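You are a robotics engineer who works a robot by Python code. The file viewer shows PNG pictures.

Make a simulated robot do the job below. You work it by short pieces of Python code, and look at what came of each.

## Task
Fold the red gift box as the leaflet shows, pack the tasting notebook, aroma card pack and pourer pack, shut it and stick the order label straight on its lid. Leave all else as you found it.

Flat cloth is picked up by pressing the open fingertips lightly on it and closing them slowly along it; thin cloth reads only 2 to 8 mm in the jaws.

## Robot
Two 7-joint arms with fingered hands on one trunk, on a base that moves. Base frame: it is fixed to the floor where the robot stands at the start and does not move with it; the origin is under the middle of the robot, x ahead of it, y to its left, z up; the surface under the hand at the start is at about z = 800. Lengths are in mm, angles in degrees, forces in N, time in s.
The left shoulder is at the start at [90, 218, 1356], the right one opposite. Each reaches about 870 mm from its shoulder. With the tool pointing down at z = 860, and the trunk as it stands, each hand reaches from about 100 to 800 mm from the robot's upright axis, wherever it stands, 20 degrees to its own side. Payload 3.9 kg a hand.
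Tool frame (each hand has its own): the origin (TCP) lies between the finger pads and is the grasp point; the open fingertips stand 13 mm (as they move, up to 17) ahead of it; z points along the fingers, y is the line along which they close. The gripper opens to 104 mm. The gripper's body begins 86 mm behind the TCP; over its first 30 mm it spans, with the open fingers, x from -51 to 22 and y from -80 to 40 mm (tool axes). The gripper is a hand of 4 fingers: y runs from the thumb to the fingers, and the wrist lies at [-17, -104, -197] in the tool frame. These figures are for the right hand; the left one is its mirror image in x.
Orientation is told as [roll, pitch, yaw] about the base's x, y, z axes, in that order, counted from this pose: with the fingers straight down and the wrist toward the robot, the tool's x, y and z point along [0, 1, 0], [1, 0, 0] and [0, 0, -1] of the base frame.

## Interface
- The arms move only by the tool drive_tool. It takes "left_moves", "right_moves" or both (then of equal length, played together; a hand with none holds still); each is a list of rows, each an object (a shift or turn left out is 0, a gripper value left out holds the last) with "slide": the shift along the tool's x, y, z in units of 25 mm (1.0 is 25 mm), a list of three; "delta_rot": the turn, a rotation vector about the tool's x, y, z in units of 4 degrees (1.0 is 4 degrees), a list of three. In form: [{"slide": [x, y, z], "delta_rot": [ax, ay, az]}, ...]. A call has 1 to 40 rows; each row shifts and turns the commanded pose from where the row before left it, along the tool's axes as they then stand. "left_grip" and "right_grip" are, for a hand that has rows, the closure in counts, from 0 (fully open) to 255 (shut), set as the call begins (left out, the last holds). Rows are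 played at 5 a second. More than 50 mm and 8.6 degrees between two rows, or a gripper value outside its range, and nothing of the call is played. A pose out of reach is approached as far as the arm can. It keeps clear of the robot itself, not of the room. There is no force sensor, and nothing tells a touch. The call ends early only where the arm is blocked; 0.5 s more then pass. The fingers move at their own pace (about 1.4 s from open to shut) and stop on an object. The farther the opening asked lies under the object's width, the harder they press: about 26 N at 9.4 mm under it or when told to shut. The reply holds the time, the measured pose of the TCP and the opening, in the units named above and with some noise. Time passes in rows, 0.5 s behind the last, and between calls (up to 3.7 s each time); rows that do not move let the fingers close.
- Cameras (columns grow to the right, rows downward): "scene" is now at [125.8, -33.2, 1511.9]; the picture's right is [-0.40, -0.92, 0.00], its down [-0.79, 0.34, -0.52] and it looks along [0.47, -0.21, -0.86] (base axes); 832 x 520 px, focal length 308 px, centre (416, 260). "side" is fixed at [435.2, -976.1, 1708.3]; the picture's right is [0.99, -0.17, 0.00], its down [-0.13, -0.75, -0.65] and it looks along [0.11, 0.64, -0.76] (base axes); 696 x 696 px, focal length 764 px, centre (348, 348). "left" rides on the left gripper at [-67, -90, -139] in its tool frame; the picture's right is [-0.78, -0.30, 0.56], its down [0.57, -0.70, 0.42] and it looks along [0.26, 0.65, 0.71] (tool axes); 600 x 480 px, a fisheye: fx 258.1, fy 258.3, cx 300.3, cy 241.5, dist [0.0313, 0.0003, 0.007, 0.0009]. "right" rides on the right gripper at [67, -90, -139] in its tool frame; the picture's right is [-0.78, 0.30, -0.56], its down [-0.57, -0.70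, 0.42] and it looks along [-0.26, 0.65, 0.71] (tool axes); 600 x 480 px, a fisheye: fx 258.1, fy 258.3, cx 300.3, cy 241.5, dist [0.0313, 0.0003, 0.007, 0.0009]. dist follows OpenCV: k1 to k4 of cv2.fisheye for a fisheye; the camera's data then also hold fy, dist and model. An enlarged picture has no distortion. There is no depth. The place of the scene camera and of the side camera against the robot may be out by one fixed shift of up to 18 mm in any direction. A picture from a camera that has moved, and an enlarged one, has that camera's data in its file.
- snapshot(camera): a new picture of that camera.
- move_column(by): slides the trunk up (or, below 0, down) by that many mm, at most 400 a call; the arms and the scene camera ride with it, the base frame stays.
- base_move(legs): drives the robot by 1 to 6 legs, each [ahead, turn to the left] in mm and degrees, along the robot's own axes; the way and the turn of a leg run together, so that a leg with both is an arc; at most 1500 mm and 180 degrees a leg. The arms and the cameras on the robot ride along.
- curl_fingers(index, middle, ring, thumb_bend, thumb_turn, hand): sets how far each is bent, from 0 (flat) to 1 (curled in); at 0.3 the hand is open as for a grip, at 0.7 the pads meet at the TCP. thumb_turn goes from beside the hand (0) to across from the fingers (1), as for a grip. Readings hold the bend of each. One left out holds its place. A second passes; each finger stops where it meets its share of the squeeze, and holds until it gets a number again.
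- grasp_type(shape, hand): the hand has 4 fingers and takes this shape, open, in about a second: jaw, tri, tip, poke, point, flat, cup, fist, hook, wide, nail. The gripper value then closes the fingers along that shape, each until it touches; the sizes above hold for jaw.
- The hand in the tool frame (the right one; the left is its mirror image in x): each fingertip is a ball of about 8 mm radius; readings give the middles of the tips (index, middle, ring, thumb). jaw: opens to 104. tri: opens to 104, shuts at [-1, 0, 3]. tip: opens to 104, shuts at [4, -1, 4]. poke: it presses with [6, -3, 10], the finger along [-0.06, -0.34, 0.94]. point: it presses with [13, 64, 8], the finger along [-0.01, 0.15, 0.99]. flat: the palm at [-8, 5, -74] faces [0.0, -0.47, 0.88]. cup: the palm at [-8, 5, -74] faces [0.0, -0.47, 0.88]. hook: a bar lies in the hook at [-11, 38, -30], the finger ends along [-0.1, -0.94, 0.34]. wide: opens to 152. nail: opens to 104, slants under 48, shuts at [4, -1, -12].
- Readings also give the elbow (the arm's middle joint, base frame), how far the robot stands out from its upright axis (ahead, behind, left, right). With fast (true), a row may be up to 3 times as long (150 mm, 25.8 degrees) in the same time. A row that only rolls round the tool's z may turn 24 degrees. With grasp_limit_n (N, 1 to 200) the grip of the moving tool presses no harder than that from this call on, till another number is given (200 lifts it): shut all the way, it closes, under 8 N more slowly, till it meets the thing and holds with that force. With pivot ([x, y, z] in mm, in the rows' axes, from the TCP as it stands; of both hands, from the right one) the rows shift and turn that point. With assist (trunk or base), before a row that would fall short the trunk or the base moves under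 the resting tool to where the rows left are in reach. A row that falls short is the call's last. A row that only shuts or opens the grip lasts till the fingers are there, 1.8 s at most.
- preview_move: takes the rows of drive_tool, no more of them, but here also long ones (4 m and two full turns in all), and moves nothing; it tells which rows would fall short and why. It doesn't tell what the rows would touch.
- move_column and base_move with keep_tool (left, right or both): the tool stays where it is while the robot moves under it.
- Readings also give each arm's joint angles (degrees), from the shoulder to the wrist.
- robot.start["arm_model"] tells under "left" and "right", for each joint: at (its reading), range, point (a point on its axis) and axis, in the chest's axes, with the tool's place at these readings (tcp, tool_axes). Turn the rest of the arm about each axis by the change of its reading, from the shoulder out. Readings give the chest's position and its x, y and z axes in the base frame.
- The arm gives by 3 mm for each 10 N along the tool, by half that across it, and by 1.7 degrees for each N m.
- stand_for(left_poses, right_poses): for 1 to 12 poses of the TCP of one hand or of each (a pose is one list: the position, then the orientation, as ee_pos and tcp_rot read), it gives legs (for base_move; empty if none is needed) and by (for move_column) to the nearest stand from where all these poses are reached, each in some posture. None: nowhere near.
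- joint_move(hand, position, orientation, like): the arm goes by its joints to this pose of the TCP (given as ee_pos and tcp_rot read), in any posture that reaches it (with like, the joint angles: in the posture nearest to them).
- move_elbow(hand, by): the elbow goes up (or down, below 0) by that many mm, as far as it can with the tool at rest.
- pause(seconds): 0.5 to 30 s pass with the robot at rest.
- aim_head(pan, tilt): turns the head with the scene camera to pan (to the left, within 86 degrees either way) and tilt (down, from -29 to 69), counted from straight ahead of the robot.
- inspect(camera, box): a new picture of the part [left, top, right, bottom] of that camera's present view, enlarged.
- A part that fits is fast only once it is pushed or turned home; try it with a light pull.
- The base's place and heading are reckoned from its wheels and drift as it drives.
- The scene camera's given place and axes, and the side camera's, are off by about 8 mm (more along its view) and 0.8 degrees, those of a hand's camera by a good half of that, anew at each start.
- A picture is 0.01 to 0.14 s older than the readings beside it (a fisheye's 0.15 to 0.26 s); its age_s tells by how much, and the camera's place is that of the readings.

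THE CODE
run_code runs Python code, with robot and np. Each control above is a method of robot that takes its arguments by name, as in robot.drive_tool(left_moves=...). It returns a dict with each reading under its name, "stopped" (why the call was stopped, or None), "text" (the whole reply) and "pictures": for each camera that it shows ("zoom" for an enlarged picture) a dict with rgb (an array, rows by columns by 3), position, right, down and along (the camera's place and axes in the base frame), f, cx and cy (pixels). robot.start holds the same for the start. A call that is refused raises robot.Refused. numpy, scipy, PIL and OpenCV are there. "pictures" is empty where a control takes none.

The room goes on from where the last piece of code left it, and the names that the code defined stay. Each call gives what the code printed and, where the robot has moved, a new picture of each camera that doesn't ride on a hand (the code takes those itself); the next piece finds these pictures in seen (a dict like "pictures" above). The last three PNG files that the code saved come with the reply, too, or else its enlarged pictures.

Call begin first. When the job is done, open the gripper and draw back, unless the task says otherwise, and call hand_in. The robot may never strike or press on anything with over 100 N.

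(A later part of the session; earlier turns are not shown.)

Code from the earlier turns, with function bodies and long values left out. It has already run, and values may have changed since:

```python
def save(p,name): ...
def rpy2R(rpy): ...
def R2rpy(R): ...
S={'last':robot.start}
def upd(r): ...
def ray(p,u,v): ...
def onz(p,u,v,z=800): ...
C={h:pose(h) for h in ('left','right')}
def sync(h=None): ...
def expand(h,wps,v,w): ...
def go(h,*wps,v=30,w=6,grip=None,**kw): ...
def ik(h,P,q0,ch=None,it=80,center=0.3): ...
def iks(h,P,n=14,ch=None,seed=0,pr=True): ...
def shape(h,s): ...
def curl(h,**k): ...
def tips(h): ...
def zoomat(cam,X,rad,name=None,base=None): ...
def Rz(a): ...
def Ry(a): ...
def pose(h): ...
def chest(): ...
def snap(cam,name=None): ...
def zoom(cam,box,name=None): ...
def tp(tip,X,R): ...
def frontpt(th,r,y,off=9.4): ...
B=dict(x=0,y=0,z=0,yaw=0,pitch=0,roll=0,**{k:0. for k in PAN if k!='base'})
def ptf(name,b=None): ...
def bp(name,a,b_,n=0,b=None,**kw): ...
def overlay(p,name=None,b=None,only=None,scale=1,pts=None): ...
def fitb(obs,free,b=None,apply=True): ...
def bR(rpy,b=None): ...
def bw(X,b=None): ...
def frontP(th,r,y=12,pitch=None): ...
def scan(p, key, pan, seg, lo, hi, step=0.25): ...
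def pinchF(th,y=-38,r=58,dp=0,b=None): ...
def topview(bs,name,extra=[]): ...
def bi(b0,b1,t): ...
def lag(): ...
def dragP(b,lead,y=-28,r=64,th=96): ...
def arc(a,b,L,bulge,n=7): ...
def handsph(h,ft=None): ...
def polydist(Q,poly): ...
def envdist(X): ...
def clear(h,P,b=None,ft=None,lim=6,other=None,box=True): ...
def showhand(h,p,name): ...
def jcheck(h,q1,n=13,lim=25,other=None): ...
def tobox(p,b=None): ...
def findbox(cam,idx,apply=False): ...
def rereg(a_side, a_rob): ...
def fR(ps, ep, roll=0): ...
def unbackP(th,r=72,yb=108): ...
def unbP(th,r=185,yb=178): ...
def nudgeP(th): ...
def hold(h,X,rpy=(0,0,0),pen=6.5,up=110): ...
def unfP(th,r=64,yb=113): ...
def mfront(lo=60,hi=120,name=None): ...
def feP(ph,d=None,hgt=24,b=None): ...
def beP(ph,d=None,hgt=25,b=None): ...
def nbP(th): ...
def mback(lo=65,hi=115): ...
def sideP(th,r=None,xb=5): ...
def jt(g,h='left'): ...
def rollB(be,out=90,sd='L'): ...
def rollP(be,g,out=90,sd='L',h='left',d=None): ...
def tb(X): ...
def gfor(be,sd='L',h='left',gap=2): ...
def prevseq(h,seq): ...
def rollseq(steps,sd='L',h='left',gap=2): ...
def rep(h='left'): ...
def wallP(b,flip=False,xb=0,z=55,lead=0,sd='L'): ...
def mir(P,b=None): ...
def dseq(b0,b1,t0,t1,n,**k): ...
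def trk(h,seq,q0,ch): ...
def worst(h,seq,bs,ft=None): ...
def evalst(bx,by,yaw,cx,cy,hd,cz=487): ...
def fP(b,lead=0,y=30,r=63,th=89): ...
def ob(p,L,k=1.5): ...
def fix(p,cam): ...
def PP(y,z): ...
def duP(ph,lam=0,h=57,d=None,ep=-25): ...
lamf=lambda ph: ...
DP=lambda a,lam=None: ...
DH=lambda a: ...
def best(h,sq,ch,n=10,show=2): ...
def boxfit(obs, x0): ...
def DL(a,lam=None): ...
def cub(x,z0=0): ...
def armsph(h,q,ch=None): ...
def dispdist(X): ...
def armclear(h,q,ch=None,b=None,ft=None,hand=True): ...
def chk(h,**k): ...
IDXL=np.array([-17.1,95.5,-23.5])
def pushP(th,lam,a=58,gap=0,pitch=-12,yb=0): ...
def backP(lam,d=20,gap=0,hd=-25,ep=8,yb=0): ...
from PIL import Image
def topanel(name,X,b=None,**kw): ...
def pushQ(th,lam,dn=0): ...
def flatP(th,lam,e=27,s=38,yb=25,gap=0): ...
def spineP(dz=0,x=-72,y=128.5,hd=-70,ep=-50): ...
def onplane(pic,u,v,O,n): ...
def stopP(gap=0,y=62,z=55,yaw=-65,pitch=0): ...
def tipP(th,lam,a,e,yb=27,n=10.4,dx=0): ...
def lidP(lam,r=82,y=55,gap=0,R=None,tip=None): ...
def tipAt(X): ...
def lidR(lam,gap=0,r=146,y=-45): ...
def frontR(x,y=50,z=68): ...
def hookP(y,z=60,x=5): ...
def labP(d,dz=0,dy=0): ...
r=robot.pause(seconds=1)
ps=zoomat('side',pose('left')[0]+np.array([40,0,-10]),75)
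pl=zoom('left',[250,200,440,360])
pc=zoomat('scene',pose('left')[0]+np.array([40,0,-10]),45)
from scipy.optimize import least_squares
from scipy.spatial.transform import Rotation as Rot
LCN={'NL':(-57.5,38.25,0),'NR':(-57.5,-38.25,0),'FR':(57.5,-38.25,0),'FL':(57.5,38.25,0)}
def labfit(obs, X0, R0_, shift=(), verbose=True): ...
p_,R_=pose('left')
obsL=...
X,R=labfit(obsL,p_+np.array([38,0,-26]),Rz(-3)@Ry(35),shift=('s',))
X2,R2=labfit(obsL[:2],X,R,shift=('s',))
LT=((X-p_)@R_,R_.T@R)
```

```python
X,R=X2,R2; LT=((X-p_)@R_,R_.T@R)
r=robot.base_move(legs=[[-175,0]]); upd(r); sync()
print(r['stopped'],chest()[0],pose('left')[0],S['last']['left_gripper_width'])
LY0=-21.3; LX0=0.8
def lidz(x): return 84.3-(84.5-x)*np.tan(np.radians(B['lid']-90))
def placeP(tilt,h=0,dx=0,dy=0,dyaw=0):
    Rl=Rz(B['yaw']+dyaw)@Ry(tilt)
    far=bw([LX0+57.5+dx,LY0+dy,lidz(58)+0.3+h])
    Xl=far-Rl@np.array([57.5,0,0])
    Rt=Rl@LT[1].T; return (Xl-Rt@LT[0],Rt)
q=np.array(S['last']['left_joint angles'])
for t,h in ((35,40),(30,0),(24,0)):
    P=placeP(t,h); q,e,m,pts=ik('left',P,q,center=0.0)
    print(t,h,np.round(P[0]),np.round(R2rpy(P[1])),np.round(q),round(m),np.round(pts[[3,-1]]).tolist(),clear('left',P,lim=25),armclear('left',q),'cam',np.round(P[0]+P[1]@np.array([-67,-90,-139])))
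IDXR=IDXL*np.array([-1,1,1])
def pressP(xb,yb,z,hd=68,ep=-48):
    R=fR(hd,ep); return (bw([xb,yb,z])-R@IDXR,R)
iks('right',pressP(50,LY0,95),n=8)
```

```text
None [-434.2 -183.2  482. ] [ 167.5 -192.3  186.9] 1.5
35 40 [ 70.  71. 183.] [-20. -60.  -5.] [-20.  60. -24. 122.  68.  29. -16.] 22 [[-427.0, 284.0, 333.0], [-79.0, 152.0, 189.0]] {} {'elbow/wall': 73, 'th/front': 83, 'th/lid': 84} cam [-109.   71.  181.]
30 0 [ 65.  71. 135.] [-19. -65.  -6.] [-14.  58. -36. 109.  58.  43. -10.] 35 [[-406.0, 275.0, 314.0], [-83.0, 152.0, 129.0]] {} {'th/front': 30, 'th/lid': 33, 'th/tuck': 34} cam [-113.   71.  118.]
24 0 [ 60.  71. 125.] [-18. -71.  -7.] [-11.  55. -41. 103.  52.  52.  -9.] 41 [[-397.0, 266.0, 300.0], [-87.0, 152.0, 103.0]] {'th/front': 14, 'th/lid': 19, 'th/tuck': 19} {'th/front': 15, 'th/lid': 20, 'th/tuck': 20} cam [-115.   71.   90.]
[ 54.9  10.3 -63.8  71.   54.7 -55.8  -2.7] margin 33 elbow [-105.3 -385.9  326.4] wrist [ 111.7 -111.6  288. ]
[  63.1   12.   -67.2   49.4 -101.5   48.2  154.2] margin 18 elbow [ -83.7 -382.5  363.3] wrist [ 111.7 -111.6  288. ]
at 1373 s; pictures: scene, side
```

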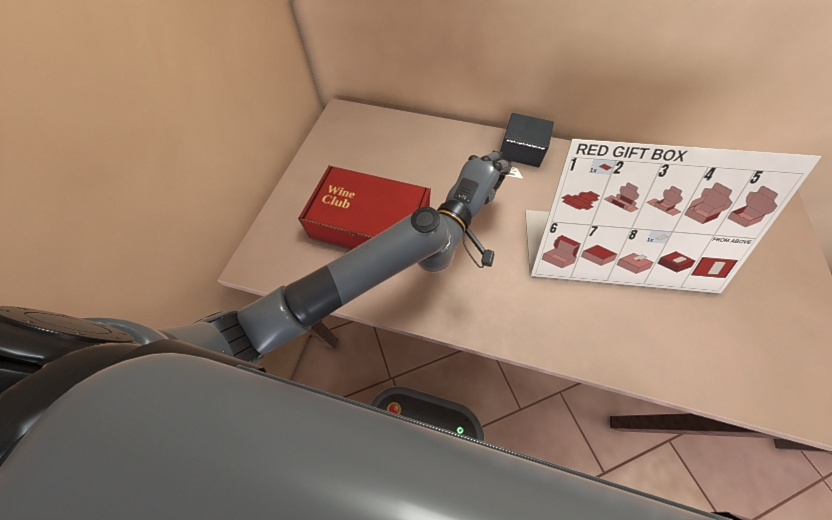

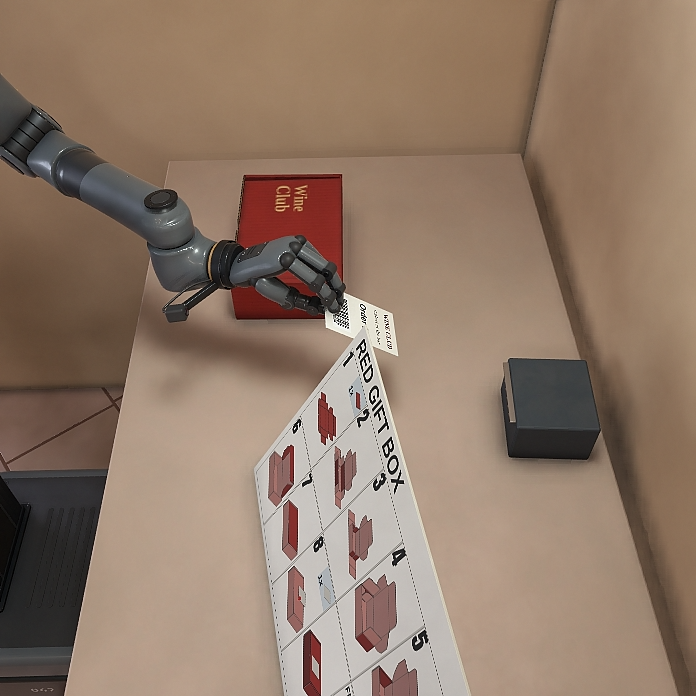

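```python
go('left',placeP(33,55,dy=-120,dx=30),placeP(27,30),v=14,w=3)
print(S['last']['left_gripper_width'])
shape('right','point'); curl('right',index=0)
r=robot.pause(seconds=2); upd(r)
Pr=pressP(20,-230,230,hd=45,ep=-35)
qr=ik('right',Pr,np.array([35,25,-60,100,35,-60,20.]))[0]; print(np.round(Pr[0]),qr)
jcheck('right',qr,n=9)
ps=zoomat('side',bw([0,0,90]),85); save(ps,'s1.png')
pl=zoom('left',[230,200,500,420]); save(pl,'l1.png')
```

```text
left [ 59.7  69.8 159.8] [-18.3 -68.   -6.7] err [-2.6 -1.  -0.1] [ 0.1 -0.  -0.1] w 0.0 | q [-14, 61, -36, 113, 60, 46, -12] elb [-408.  286.  330.] t 1378.0
0.0
[  63. -217.  195.] [ 29.8  53.5 -50.3 129.2  36.3 -57.   30. ]
0.00 [-175. -731.  220.] wr [-270. -686.  416.] el [-524. -503.  258.] {}
0.12 [ -74. -665.  218.] wr [-196. -654.  404.] el [-480. -525.  243.] {}
0.25 [   5. -584.  228.] wr [-132. -608.  403.] el [-434. -544.  236.] {}
0.38 [  58. -497.  242.] wr [ -81. -553.  407.] el [-389. -560.  237.] {}
0.50 [  87. -411.  252.] wr [ -46. -493.  411.] el [-345. -573.  245.] {}
0.62 [  95. -335.  254.] wr [ -25. -435.  413.] el [-304. -584.  260.] {}
0.75 [  90. -275.  244.] wr [ -16. -384.  408.] el [-267. -593.  280.] {}
0.88 [  77. -235.  224.] wr [ -14. -344.  396.] el [-235. -601.  305.] {}
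1.00 [  63. -217.  195.] wr [ -16. -319.  377.] el [-209. -608.  334.] {}
at 1383 s; pictures: scene, side, s1.png, l1.png
```

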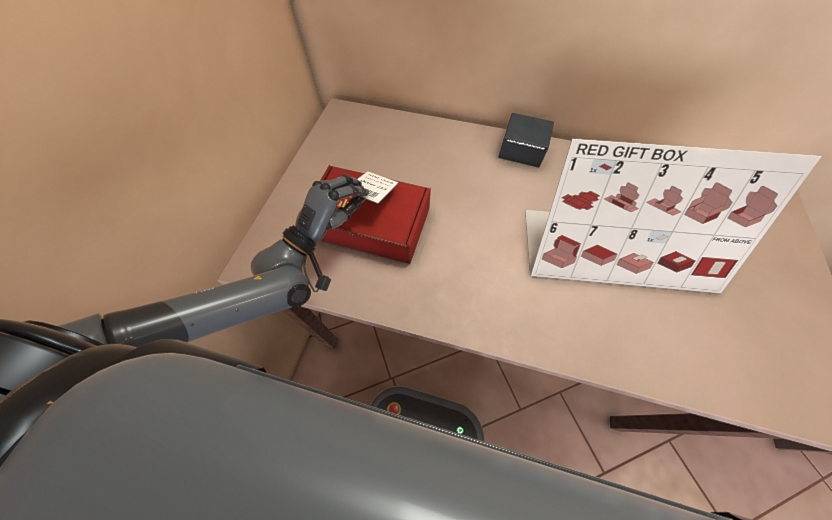

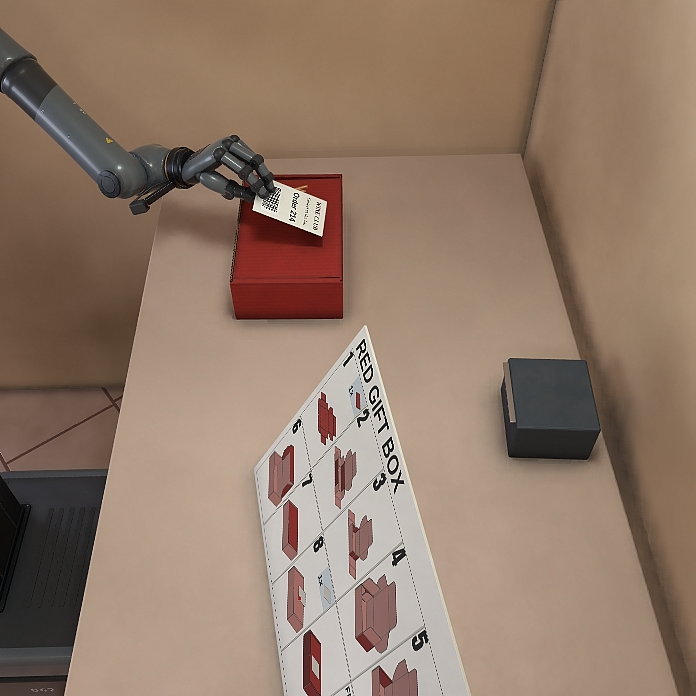

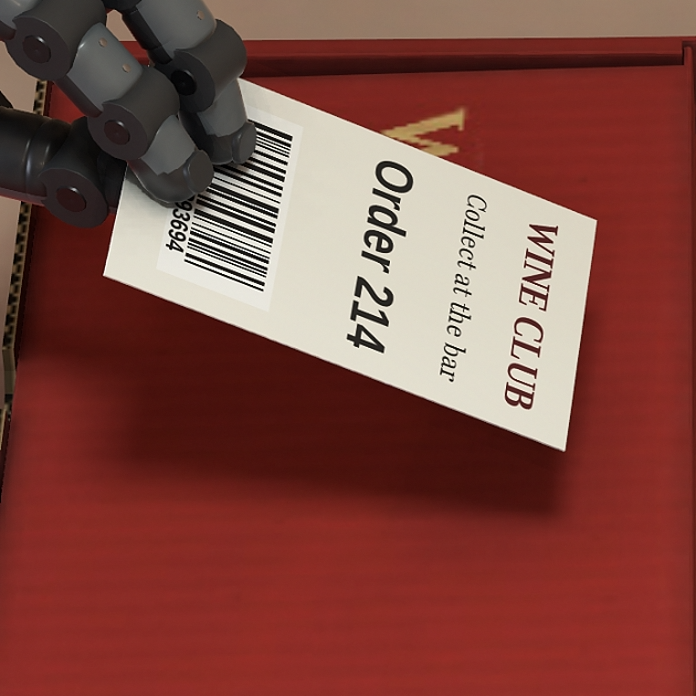

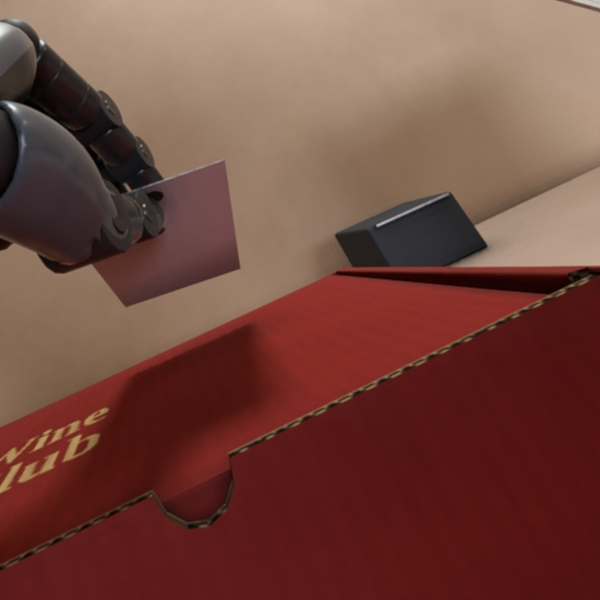

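```python
Wp=[(np.array([-60,-620,160.]),rpy2R([0,0,-15])),(np.array([0,-430,150.]),rpy2R([0,0,15])),(np.array([20,-270,160.]),rpy2R([0,0,40]))]
sq=expand('right',Wp,25,5)
q=np.array(S['last']['right_joint angles'])
for P in sq[::3]+[sq[-1]]:
    q,e,m,pts=ik('right',P,q,center=0.1); print(np.round(P[0]),np.round(q),round(e,1),round(m),armclear('right',q))
p_,R_=pose('left')
obsL=[(pl,{'NR':(225,160),'FR':(240,269),'FL':(127,307)},'h'),(ps,{'NR':(105,275),'FR':(565,450),'FL':(597,220)},'s')]
X,R=labfit(obsL,p_+R_@LT[0],R_@LT[1],shift=('s',))
print('in tool',np.round((X-p_)@R_,1),np.round(LT[0],1),np.round(Rot.from_matrix(LT[1].T@R_.T@R).as_rotvec(degrees=True),1))
```

```text
[-159. -716.  211.] [-35.  18.  43. 141.  35. -83.  11.] 0.0 3 {'idxtip/leaf': 283, 'upper/outR': 602, 'upper/front': 605}
[-110. -668.  185.] [-34.  20.  31. 140.  30. -79.  13.] 0.0 4 {'idxtip/leaf': 215, 'idxtip/disp': 554, 'idxtip/wall': 564}
[ -60. -620.  160.] [-31.  26.  19. 137.  27. -74.  15.] 0.0 7 {'idxtip/leaf': 148, 'idxtip/disp': 470, 'idxtip/wall': 513}
[ -38. -549.  156.] [-30.  33.   8. 140.  26. -71.  18.] 0.0 4 {'idxtip/leaf': 113, 'idxtip/disp': 396, 'cam/outR': 481}
[ -15. -478.  152.] [-24.  44.  -3. 140.  26. -68.  22.] 0.0 4 {'idxtip/leaf': 82, 'idxtip/disp': 335, 'idxtip/outR': 410}
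[   3. -407.  151.] [-13.  54. -17. 139.  28. -64.  28.] 0.0 5 {'idxtip/leaf': 59, 'idxtip/disp': 299, 'idxtip/outR': 325}
[  11. -339.  156.] [  2.  60. -33. 138.  30. -62.  32.] 0.0 6 {'idxtip/leaf': 59, 'idxtip/outR': 247, 'idxtip/lid': 258}
[  20. -270.  160.] [ 18.  57. -45. 135.  34. -63.  30.] 0.0 9 {'ring/leaf': 87, 'idxtip/outR': 177, 'idxtip/lid': 188}
[  20. -270.  160.] [ 20.  59. -48. 135.  34. -61.  32.] 0.0 9 {'ring/leaf': 87, 'idxtip/outR': 177, 'idxtip/lid': 188}
centre [104.5  68.6 139.5] ypr [-2.8 25.9  5.7] shift [-0.5  2. ] res [0.4 0.3 0.2 0.2 0.4 0.4]
in tool [18.9 -2.2 45.1] [18.1 -2.4 43.6] [ 6.5 -1.2 -1.9]
at 1383 s; pictures: none, as the robot has not moved
```

```python
Wp=[(np.array([-50,-630,145.]),rpy2R([0,0,-15])),(np.array([5,-430,140.]),rpy2R([0,0,15])),(np.array([25,-270,150.]),rpy2R([0,0,40]))]
go('right',*Wp,v=25,w=5)
Ph=pressP(62,-95,175)
go('right',Ph,v=18,w=5)
print(chk('right'))
ps=zoomat('side',bw([0,0,90]),85); save(ps,'s1.png')
pl=zoom('left',[230,200,500,420]); save(pl,'l1.png')
pr=snap('right'); Image.fromarray(pr['rgb']).resize((1200,960),Image.LANCZOS).save('r2.png')
```

```text
right [  25.3 -268.3  148.7] [-0.2  0.1 40.1] err [ 0.3  1.7 -1.3] [-0.2 -0.1  0.1] w 50.3 | q [1, 22, -27, 130, 22, -81, 0] elb [-330. -498.  209.] t 1388.1
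right [ 138.4 -102.4  160.9] [-0.2  5.9 67.9] err [-0.1 -0.6 -0.7] [ 0.  -0.2 -0.1] w 50.3 | q [43, 12, -40, 87, 46, -78, -12] elb [-137. -417.  290.] t 1391.1
   clear {'idxtip/lid': 85, 'idxtip/duR': 88, 'idxtip/outR': 91}
85
at 1391 s; pictures: scene, side, s1.png, l1.png, r2.png
```

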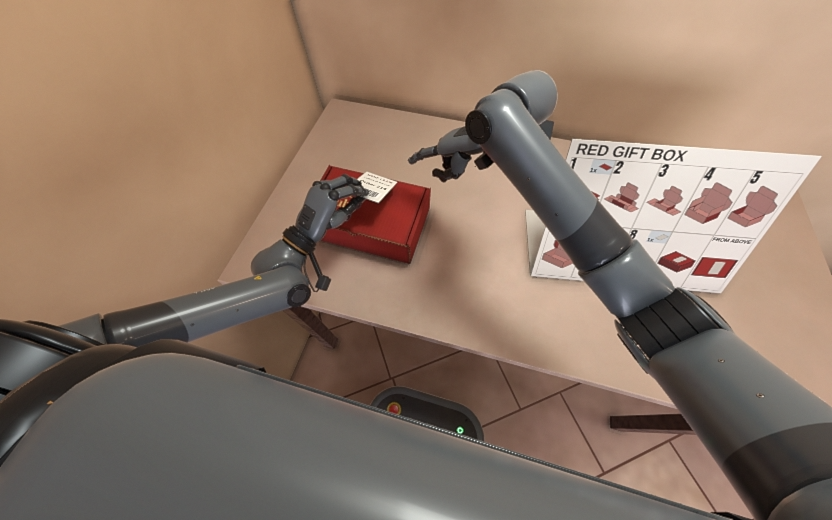

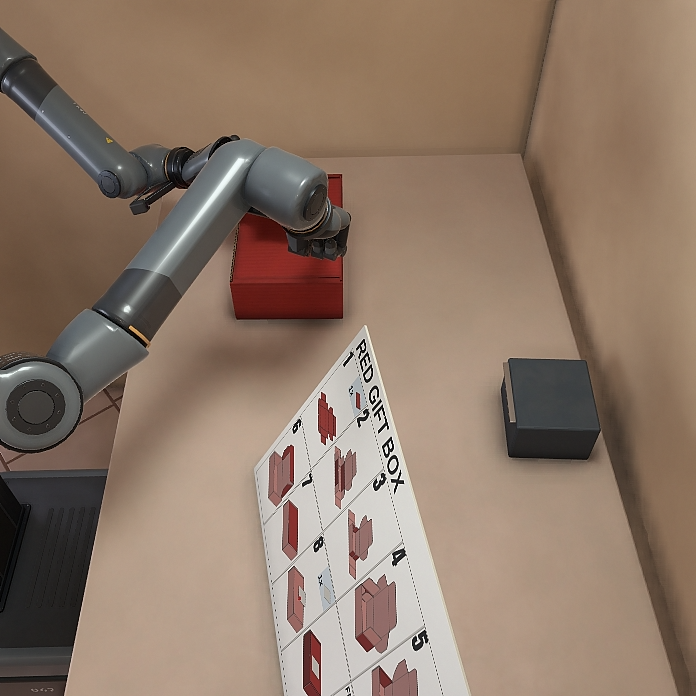

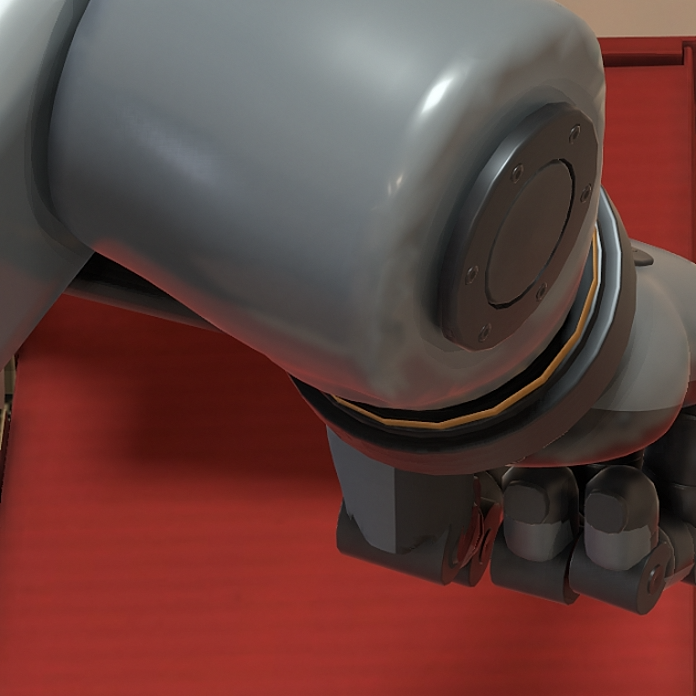

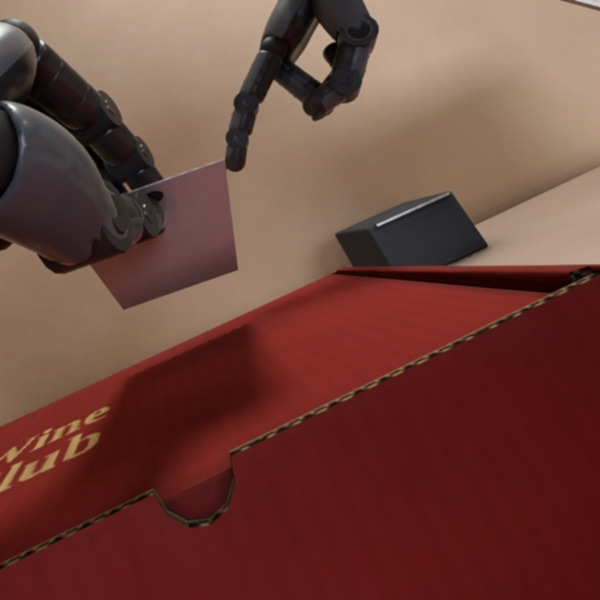

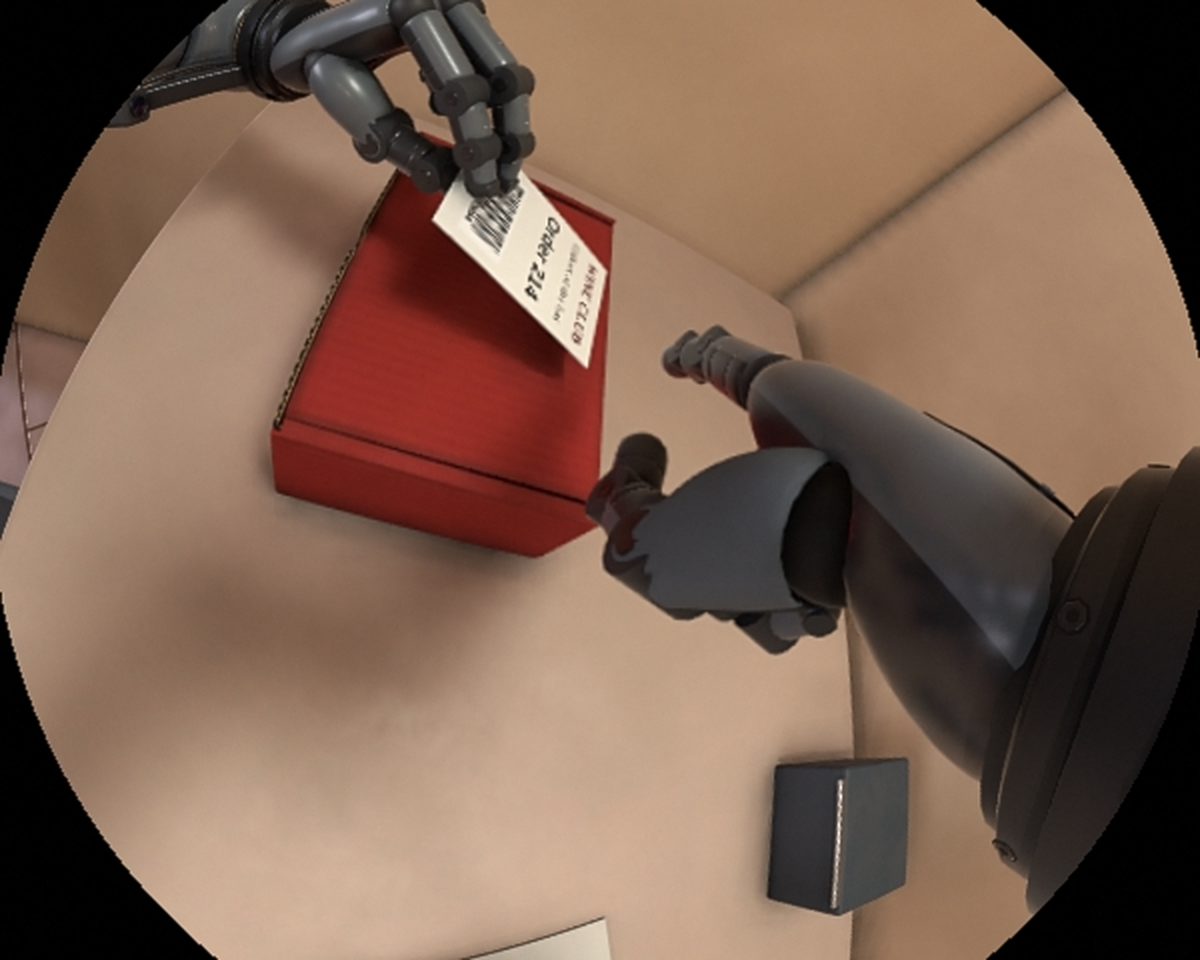

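```python
LT=((X-p_)@R_,R_.T@R)
print(iks('right',pressP(48,LY0,97,hd=62,ep=-62),n=4) and '')
go('right',pressP(60,-90,165,hd=62,ep=-62),v=10,w=4)
P=placeP(25,12); print(clear('left',P,lim=25),clear('left',placeP(25,0),lim=25))
go('left',P,v=5,w=2)
pr=zoom('right',[110,30,350,300]); save(pr,'r1.png')
pc=zoom('scene',[285,150,445,275]); save(pc,'c1.png')
pl=zoom('left',[230,200,500,420]); save(pl,'l1.png')
```

```text
[ 78.8   6.8 -85.   41.5 -87.6  56.4 166.8] margin 5 elbow [ -67.7 -333.5  424.1] wrist [115.5 -60.8 328. ]

right [128.5 -94.7 174.7] [-0.1 20.  62. ] err [ 2.1 -0.3 -0.9] [-0.  -0.1  0. ] w 50.3 | q [56, 11, -49, 80, 50, -86, 1] elb [-100. -392.  337.] t 1392.5
{} {'th/front': 18, 'th/lid': 23, 'th/tuck': 23}
left [ 58.9  68.  140.2] [-32.7 -68.8  11.3] err [-0.5 -0.9  0.3] [-0.1 -0.3  0. ] w 0.0 | q [-14, 54, -38, 109, 60, 50, -13] elb [-408.  263.  300.] t 1393.9
at 1394 s; pictures: scene, side, r1.png, c1.png, l1.png
```

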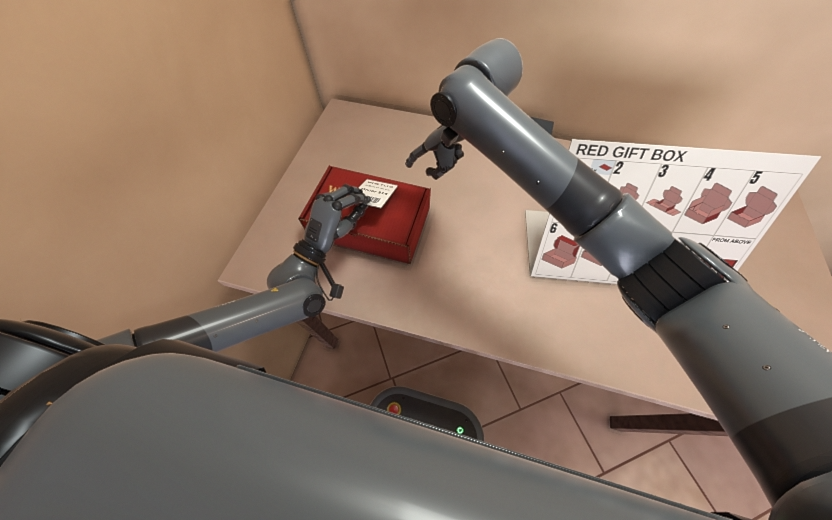

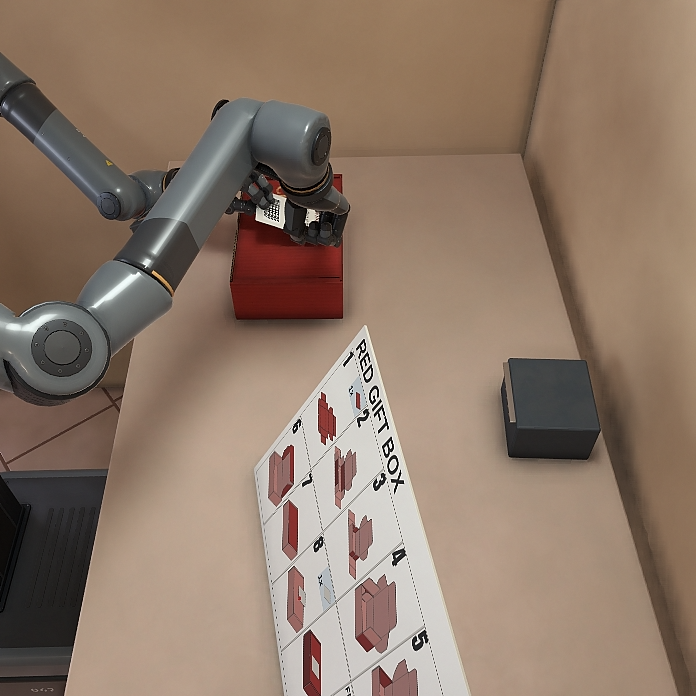

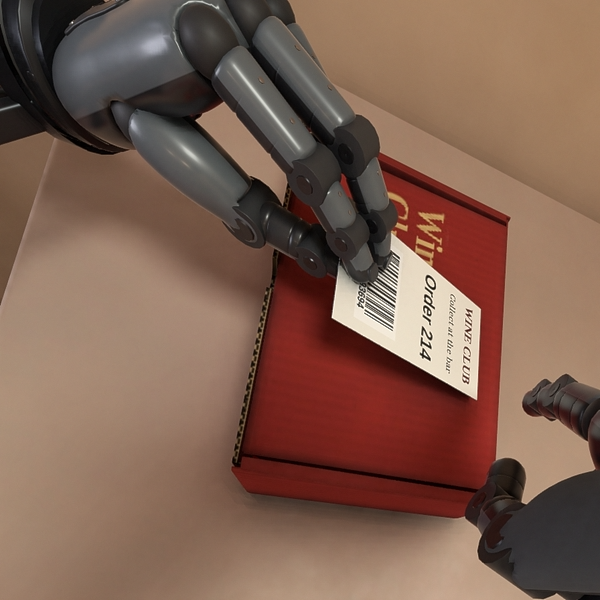

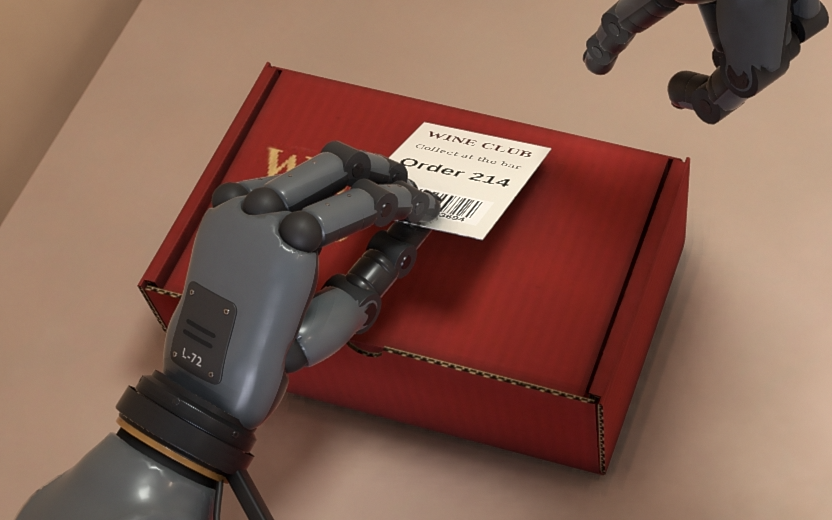

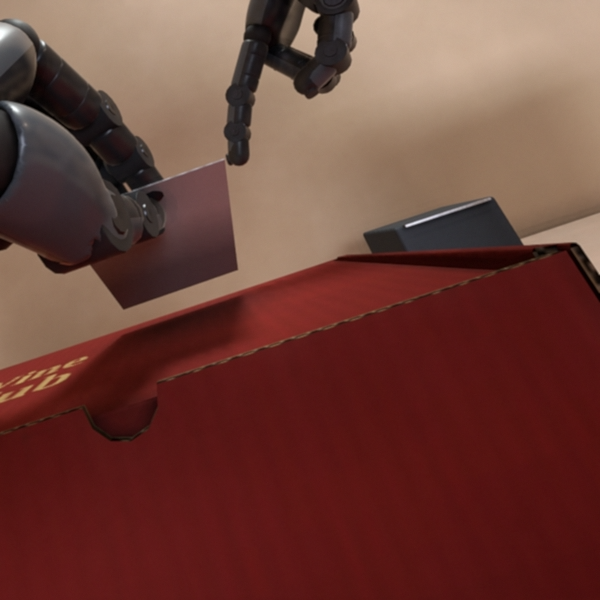

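```python
def bfit(oo):
    Bs=dict(B); fitb(oo,['x','y','yaw']); Bn=dict(B); B.update(Bs); return Bn
oc=ob(pc,[((267,63),('outL',85.5,213,-1.4)),((138,286),('outL',-85.5,213,-1.4)),((690,158),('outR',85.5,-213,-1.4)),((602,473),('front',-84.5,-128,-1.4)),((599,402),('front',-165.5,-128,0))],k=1)
orr=ob(pr,[((510,218),('outL',85.5,213,-1.4)),((233,467),('outR',-85.5,-213,-1.4)),((248,492),('outR',-85.5,-131,-1.4)),((236,462),('front',-165.5,-128,0))],k=1)
ol=ob(pl,[((337,257),('back',166,-128,-1.4)),((570,250),('front',-165.5,-128,-1.4))],k=1)
Bc=bfit(oc); Br=bfit(orr); Ba=bfit(oc+orr+ol)
p_,R_=pose('left')
obsL=[(pl,{'NR':(224,159),'FR':(237,270),'FL':(124,309)},'h'),(pr,{'NR':(330,319),'FR':(477,400),'FL':(480,307)},'r'),(pc,{'FL':(425,123),'FR':(551,148),'NR':(483,240)},'c')]
X,R=labfit(obsL,p_+R_@LT[0],R_@LT[1],shift=('c',))
FRw=X+R@np.array(LCN['FR']); FLw=X+R@np.array(LCN['FL']); print('far corners',np.round(tb(FLw,Ba),1),np.round(tb(FRw,Ba),1))
for pic,d,Bx in ((pr,obsL[1][1],Br),(pc,obsL[2][1],Bc)):
    print([np.round(tb(onz(pic,*d[k],z),Bx),1) for k,z in (('FL',FLw[2]),('FR',FRw[2]))])
```

```text
{'x': 98.2, 'y': 88.1, 'yaw': -0.1} res [0.3 1.2 0.4 0.9 0.8]
{'x': 95.8, 'y': 87.1, 'yaw': -0.6} res [1.  0.9 0.3 0.3]
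{'x': 96.8, 'y': 88.0, 'yaw': -0.2} res [1.2 1.5 0.8 2.3 1.1 1.8 1.4 2.1 1.7 3.5 2.3]
centre [101.2  69.  119.4] ypr [ 0.5 24.2 -0.7] shift [ 3.1 -0.4] res [1.8 1.7 1.1 2.1 2.  0.5 0.7 0.1 0.5]
Traceback (most recent call last):
  File "code268", line 10, in <module>
    FRw=X+R@np.array(LCN['FR']); FLw=X+R@np.array(LCN['FL']); print('far corners',np.round(tb(FLw,Ba),1),np.round(tb(FRw,Ba),1))
                                                                                           ~~^^^^^^^^
TypeError: tb() takes 1 positional argument but 2 were given
at 1394 s; pictures: none, as the robot has not moved
```

```python
def tbb(Xw,b): return Rz(-b['yaw'])@(np.array(Xw)-np.array([b['x'],b['y'],0]))
FRw=X+R@np.array(LCN['FR']); FLw=X+R@np.array(LCN['FL']); print('far corners',np.round(tbb(FLw,Ba),1),np.round(tbb(FRw,Ba),1))
for pic,d,Bx in ((pr,obsL[1][1],Br),(pc,obsL[2][1],Bc)):
    print([np.round(tbb(onz(pic,*d[k],z),Bx),1) for k,z in (('FL',FLw[2]),('FR',FRw[2]))])
print('want',LX0+57.5,LY0+38.25,LY0-38.25,lidz(58))
```

```text
far corners [56.2 19.9 95.4] [ 57.6 -56.6  96.2]
[array([56.7, 20.5, 95.4]), array([ 59.1, -57.5,  96.2])]
[array([57.7, 18.6, 95.4]), array([ 59.3, -57. ,  96.2])]
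want 58.3 16.95 -59.55 83.62704734377257
at 1394 s; pictures: none, as the robot has not moved
```

```python
cor=dict(dx=0.5,dy=-2.7,dyaw=-1.3)
go('left',placeP(23,3,**cor),v=3,w=1)
print(clear('left',C['left'],lim=25))
pr=zoom('right',[190,90,330,270]); save(pr,'r1.png')
pc=zoom('scene',[285,150,445,275]); save(pc,'c1.png')
pl=zoom('left',[230,200,500,420]); save(pl,'l1.png')
```

```text
left [ 58.2  67.4 128.1] [-34.1 -70.3  11.5] err [-0.2 -1.   0.6] [-0.2  0.2  0.2] w 0.0 | q [-12, 53, -41, 104, 57, 54, -10] elb [-405.  262.  295.] t 1395.3
{'th/front': 16, 'th/lid': 21, 'th/tuck': 21}
at 1395 s; pictures: scene, side, r1.png, c1.png, l1.png
```

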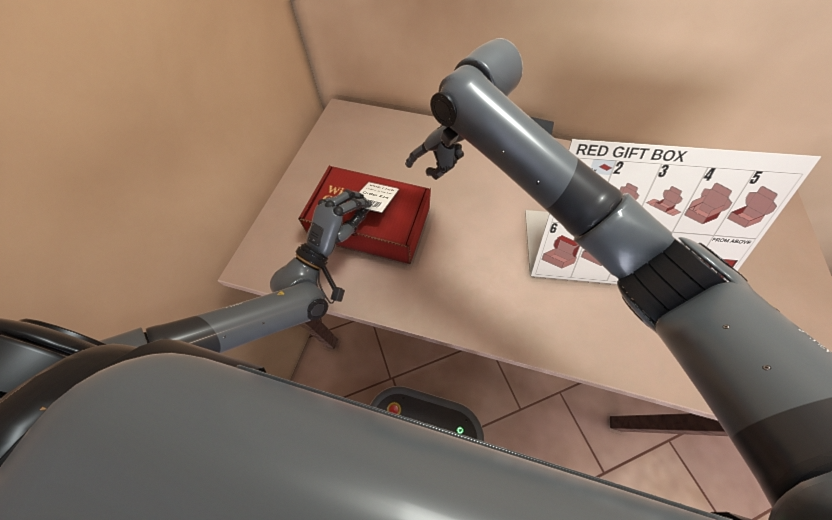

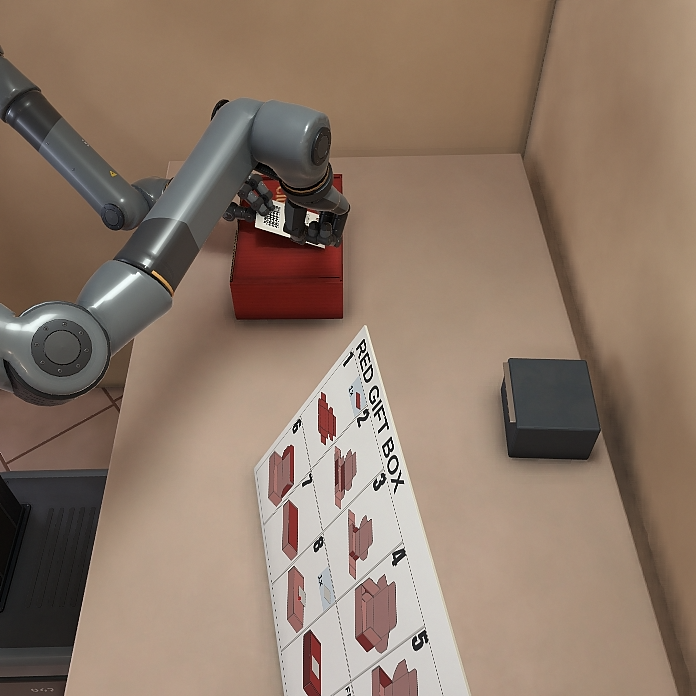

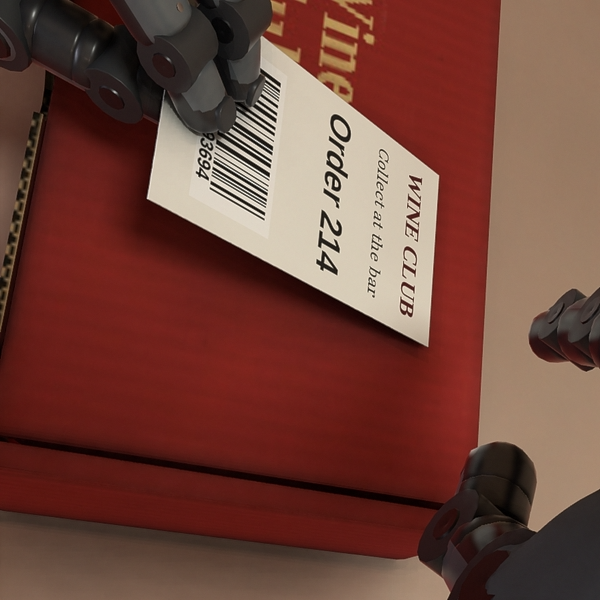

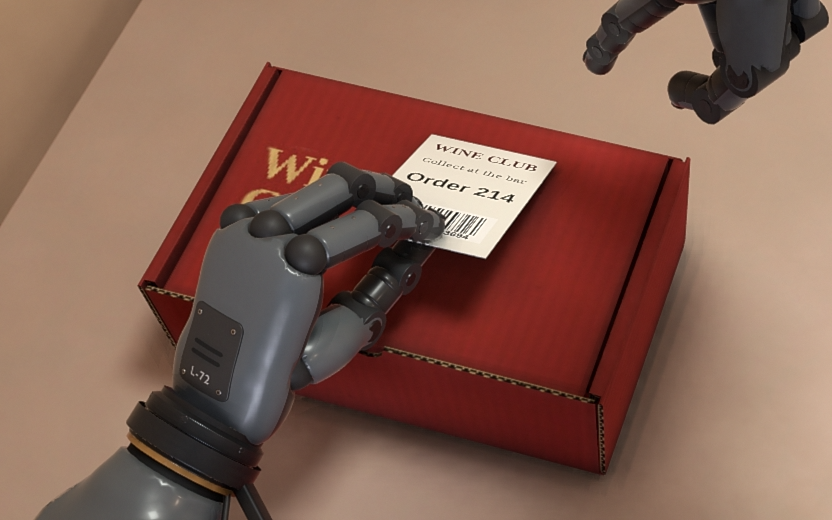

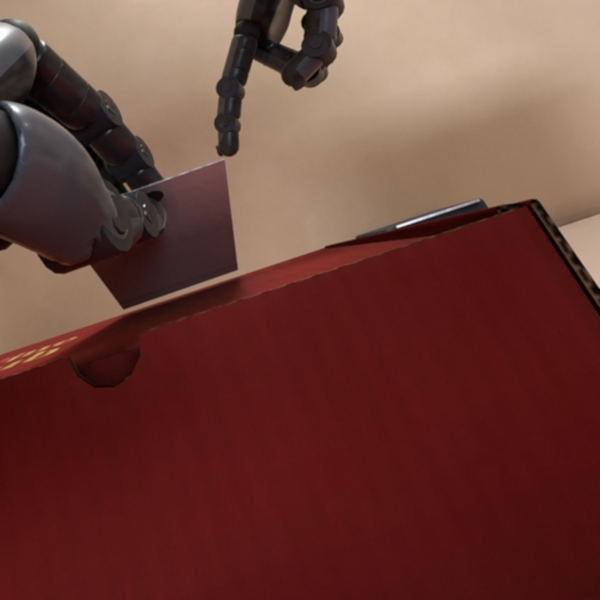

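```python
z=87.8
a=[tbb(onz(pr,*uv,z),Br) for uv in ((438,177),(429,347))]; hg=[tbb(onz(pr,*uv,84),Br) for uv in ((500,2),(479,440))]
c=[tbb(onz(pc,*uv,z),Bc) for uv in ((431,135),(556,161))]
print(np.round(a,1),np.round(hg,1),np.round(c,1))
f=lambda p: np.degrees(np.arctan2(p[1][0]-p[0][0],p[0][1]-p[1][1]))
print('yaw',f(a),f(hg),f(c))
```

```text
[[ 56.6  13.1  87.8]
 [ 57.9 -61.4  87.8]] [[ 82.3 115.5  84. ]
 [ 83.9 -93.3  84. ]] [[ 56.3  15.6  87.8]
 [ 57.8 -59.9  87.8]]
yaw 1.0558754097492413 0.41597331726268544 1.1615392590064382
at 1395 s; pictures: none, as the robot has not moved
```

```python
cor=dict(dx=1.5,dy=-1.4,dyaw=-2.1)
go('left',placeP(22.5,2,**cor),v=2,w=1,verbose=False)
go('left',placeP(22,-2.2,**cor),v=1.5,w=1)
print(clear('left',C['left'],lim=25))
B.update(x=Br['x'],y=Br['y'],yaw=Br['yaw']); Bplace=dict(B,x=98.3,y=90.6,yaw=-0.7)
pr=zoom('right',[190,90,330,270]); save(pr,'r1.png')
pl=zoom('left',[230,200,500,420]); save(pl,'l1.png')
go('right',pressP(52,-40,130,hd=62,ep=-62),pressP(50,LY0,110,hd=62,ep=-62),v=8,w=3)
print(np.round([tb(t) for t in tips('right')],1))
pc=zoom('scene',[285,150,445,275]); save(pc,'c1.png')
```

```text
left [ 58.4  71.7 121.2] [-35.  -71.5  11.4] err [-0.3  0.6  0.7] [-0.2 -0.1  0. ] w 0.0 | q [-10, 53, -43, 101, 54, 56, -8] elb [-395.  259.  293.] t 1397.2
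{'wrist/table': 21, 'th/front': 8, 'th/lid': 13, 'thtip/lid': 23, 'th/tuck': 13}
right [116.5 -28.6 120.7] [-0.1 20.  62. ] err [1.7 0.4 0.1] [-0.  -0.1  0. ] w 50.3 | q [60, 2, -58, 65, 50, -76, 4] elb [-101. -341.  342.] t 1400.0
[[  52.   -20.5  111.4]
 [  37.8 -109.3  175.1]
 [  53.9 -118.8  181.1]
 [  23.   -74.1  135.9]]
at 1400 s; pictures: scene, side, r1.png, l1.png, c1.png
```

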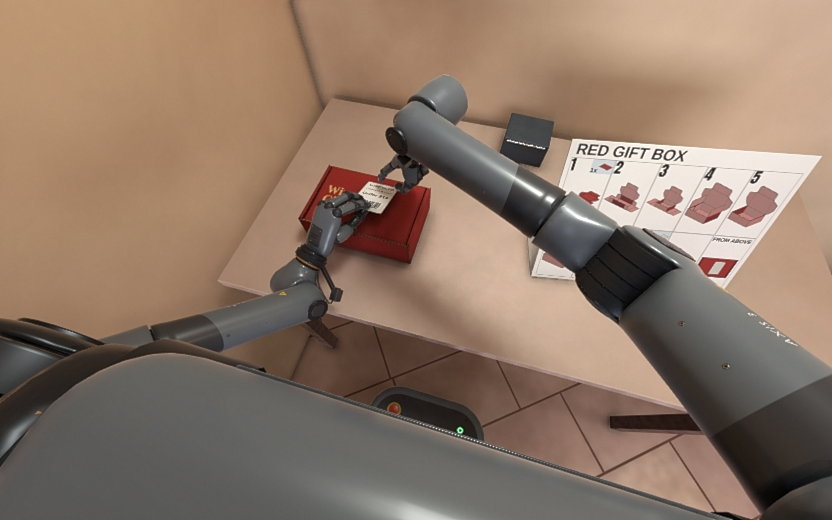

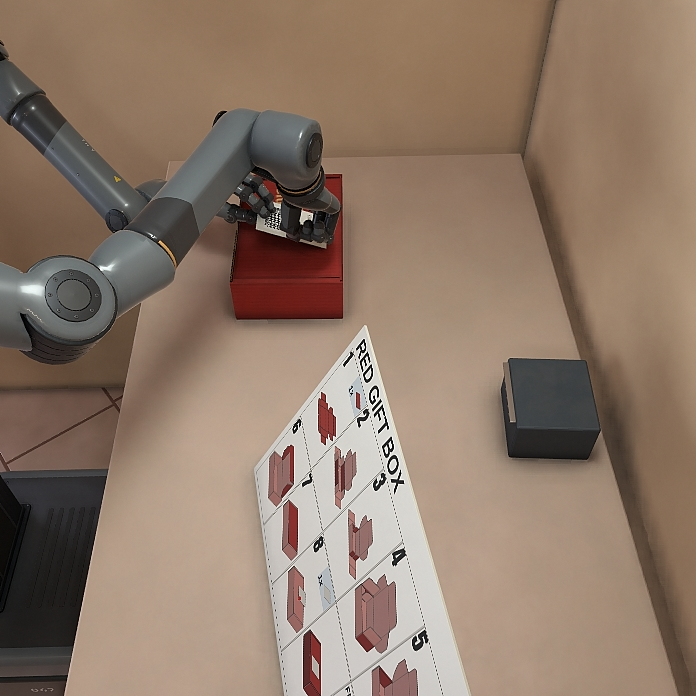

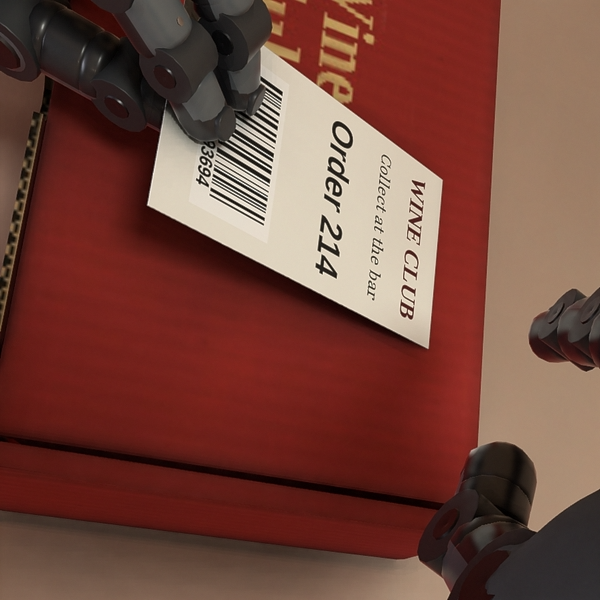

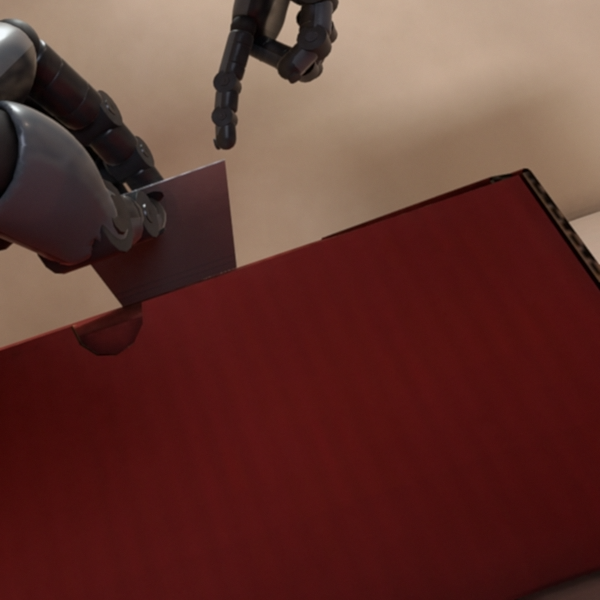

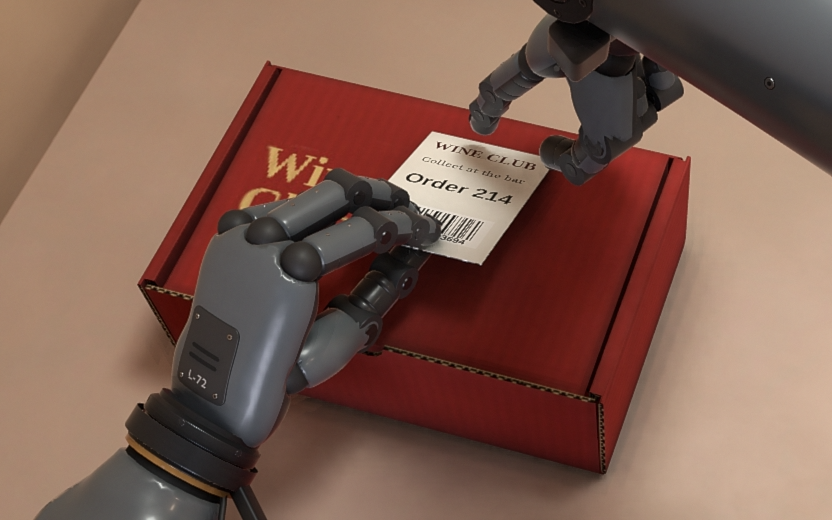

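```python
for z in (84,85.5):
    a=[tbb(onz(pr,*uv,z),Br) for uv in ((443,180),(428,348))]; print(np.round(a,1),f(a))
pc2=zoom('scene',[350,168,410,222]); save(pc2,'c2.png')
pr2=zoom('right',[190,120,360,300]); save(pr2,'r2.png')
```

```text
[[ 60.4  15.7  84. ]
 [ 59.1 -59.9  84. ]] -1.017293532785806
[[ 59.8  14.5  85.5]
 [ 58.5 -60.7  85.5]] -1.0172935327858463
at 1400 s; pictures: c2.png, r2.png
```

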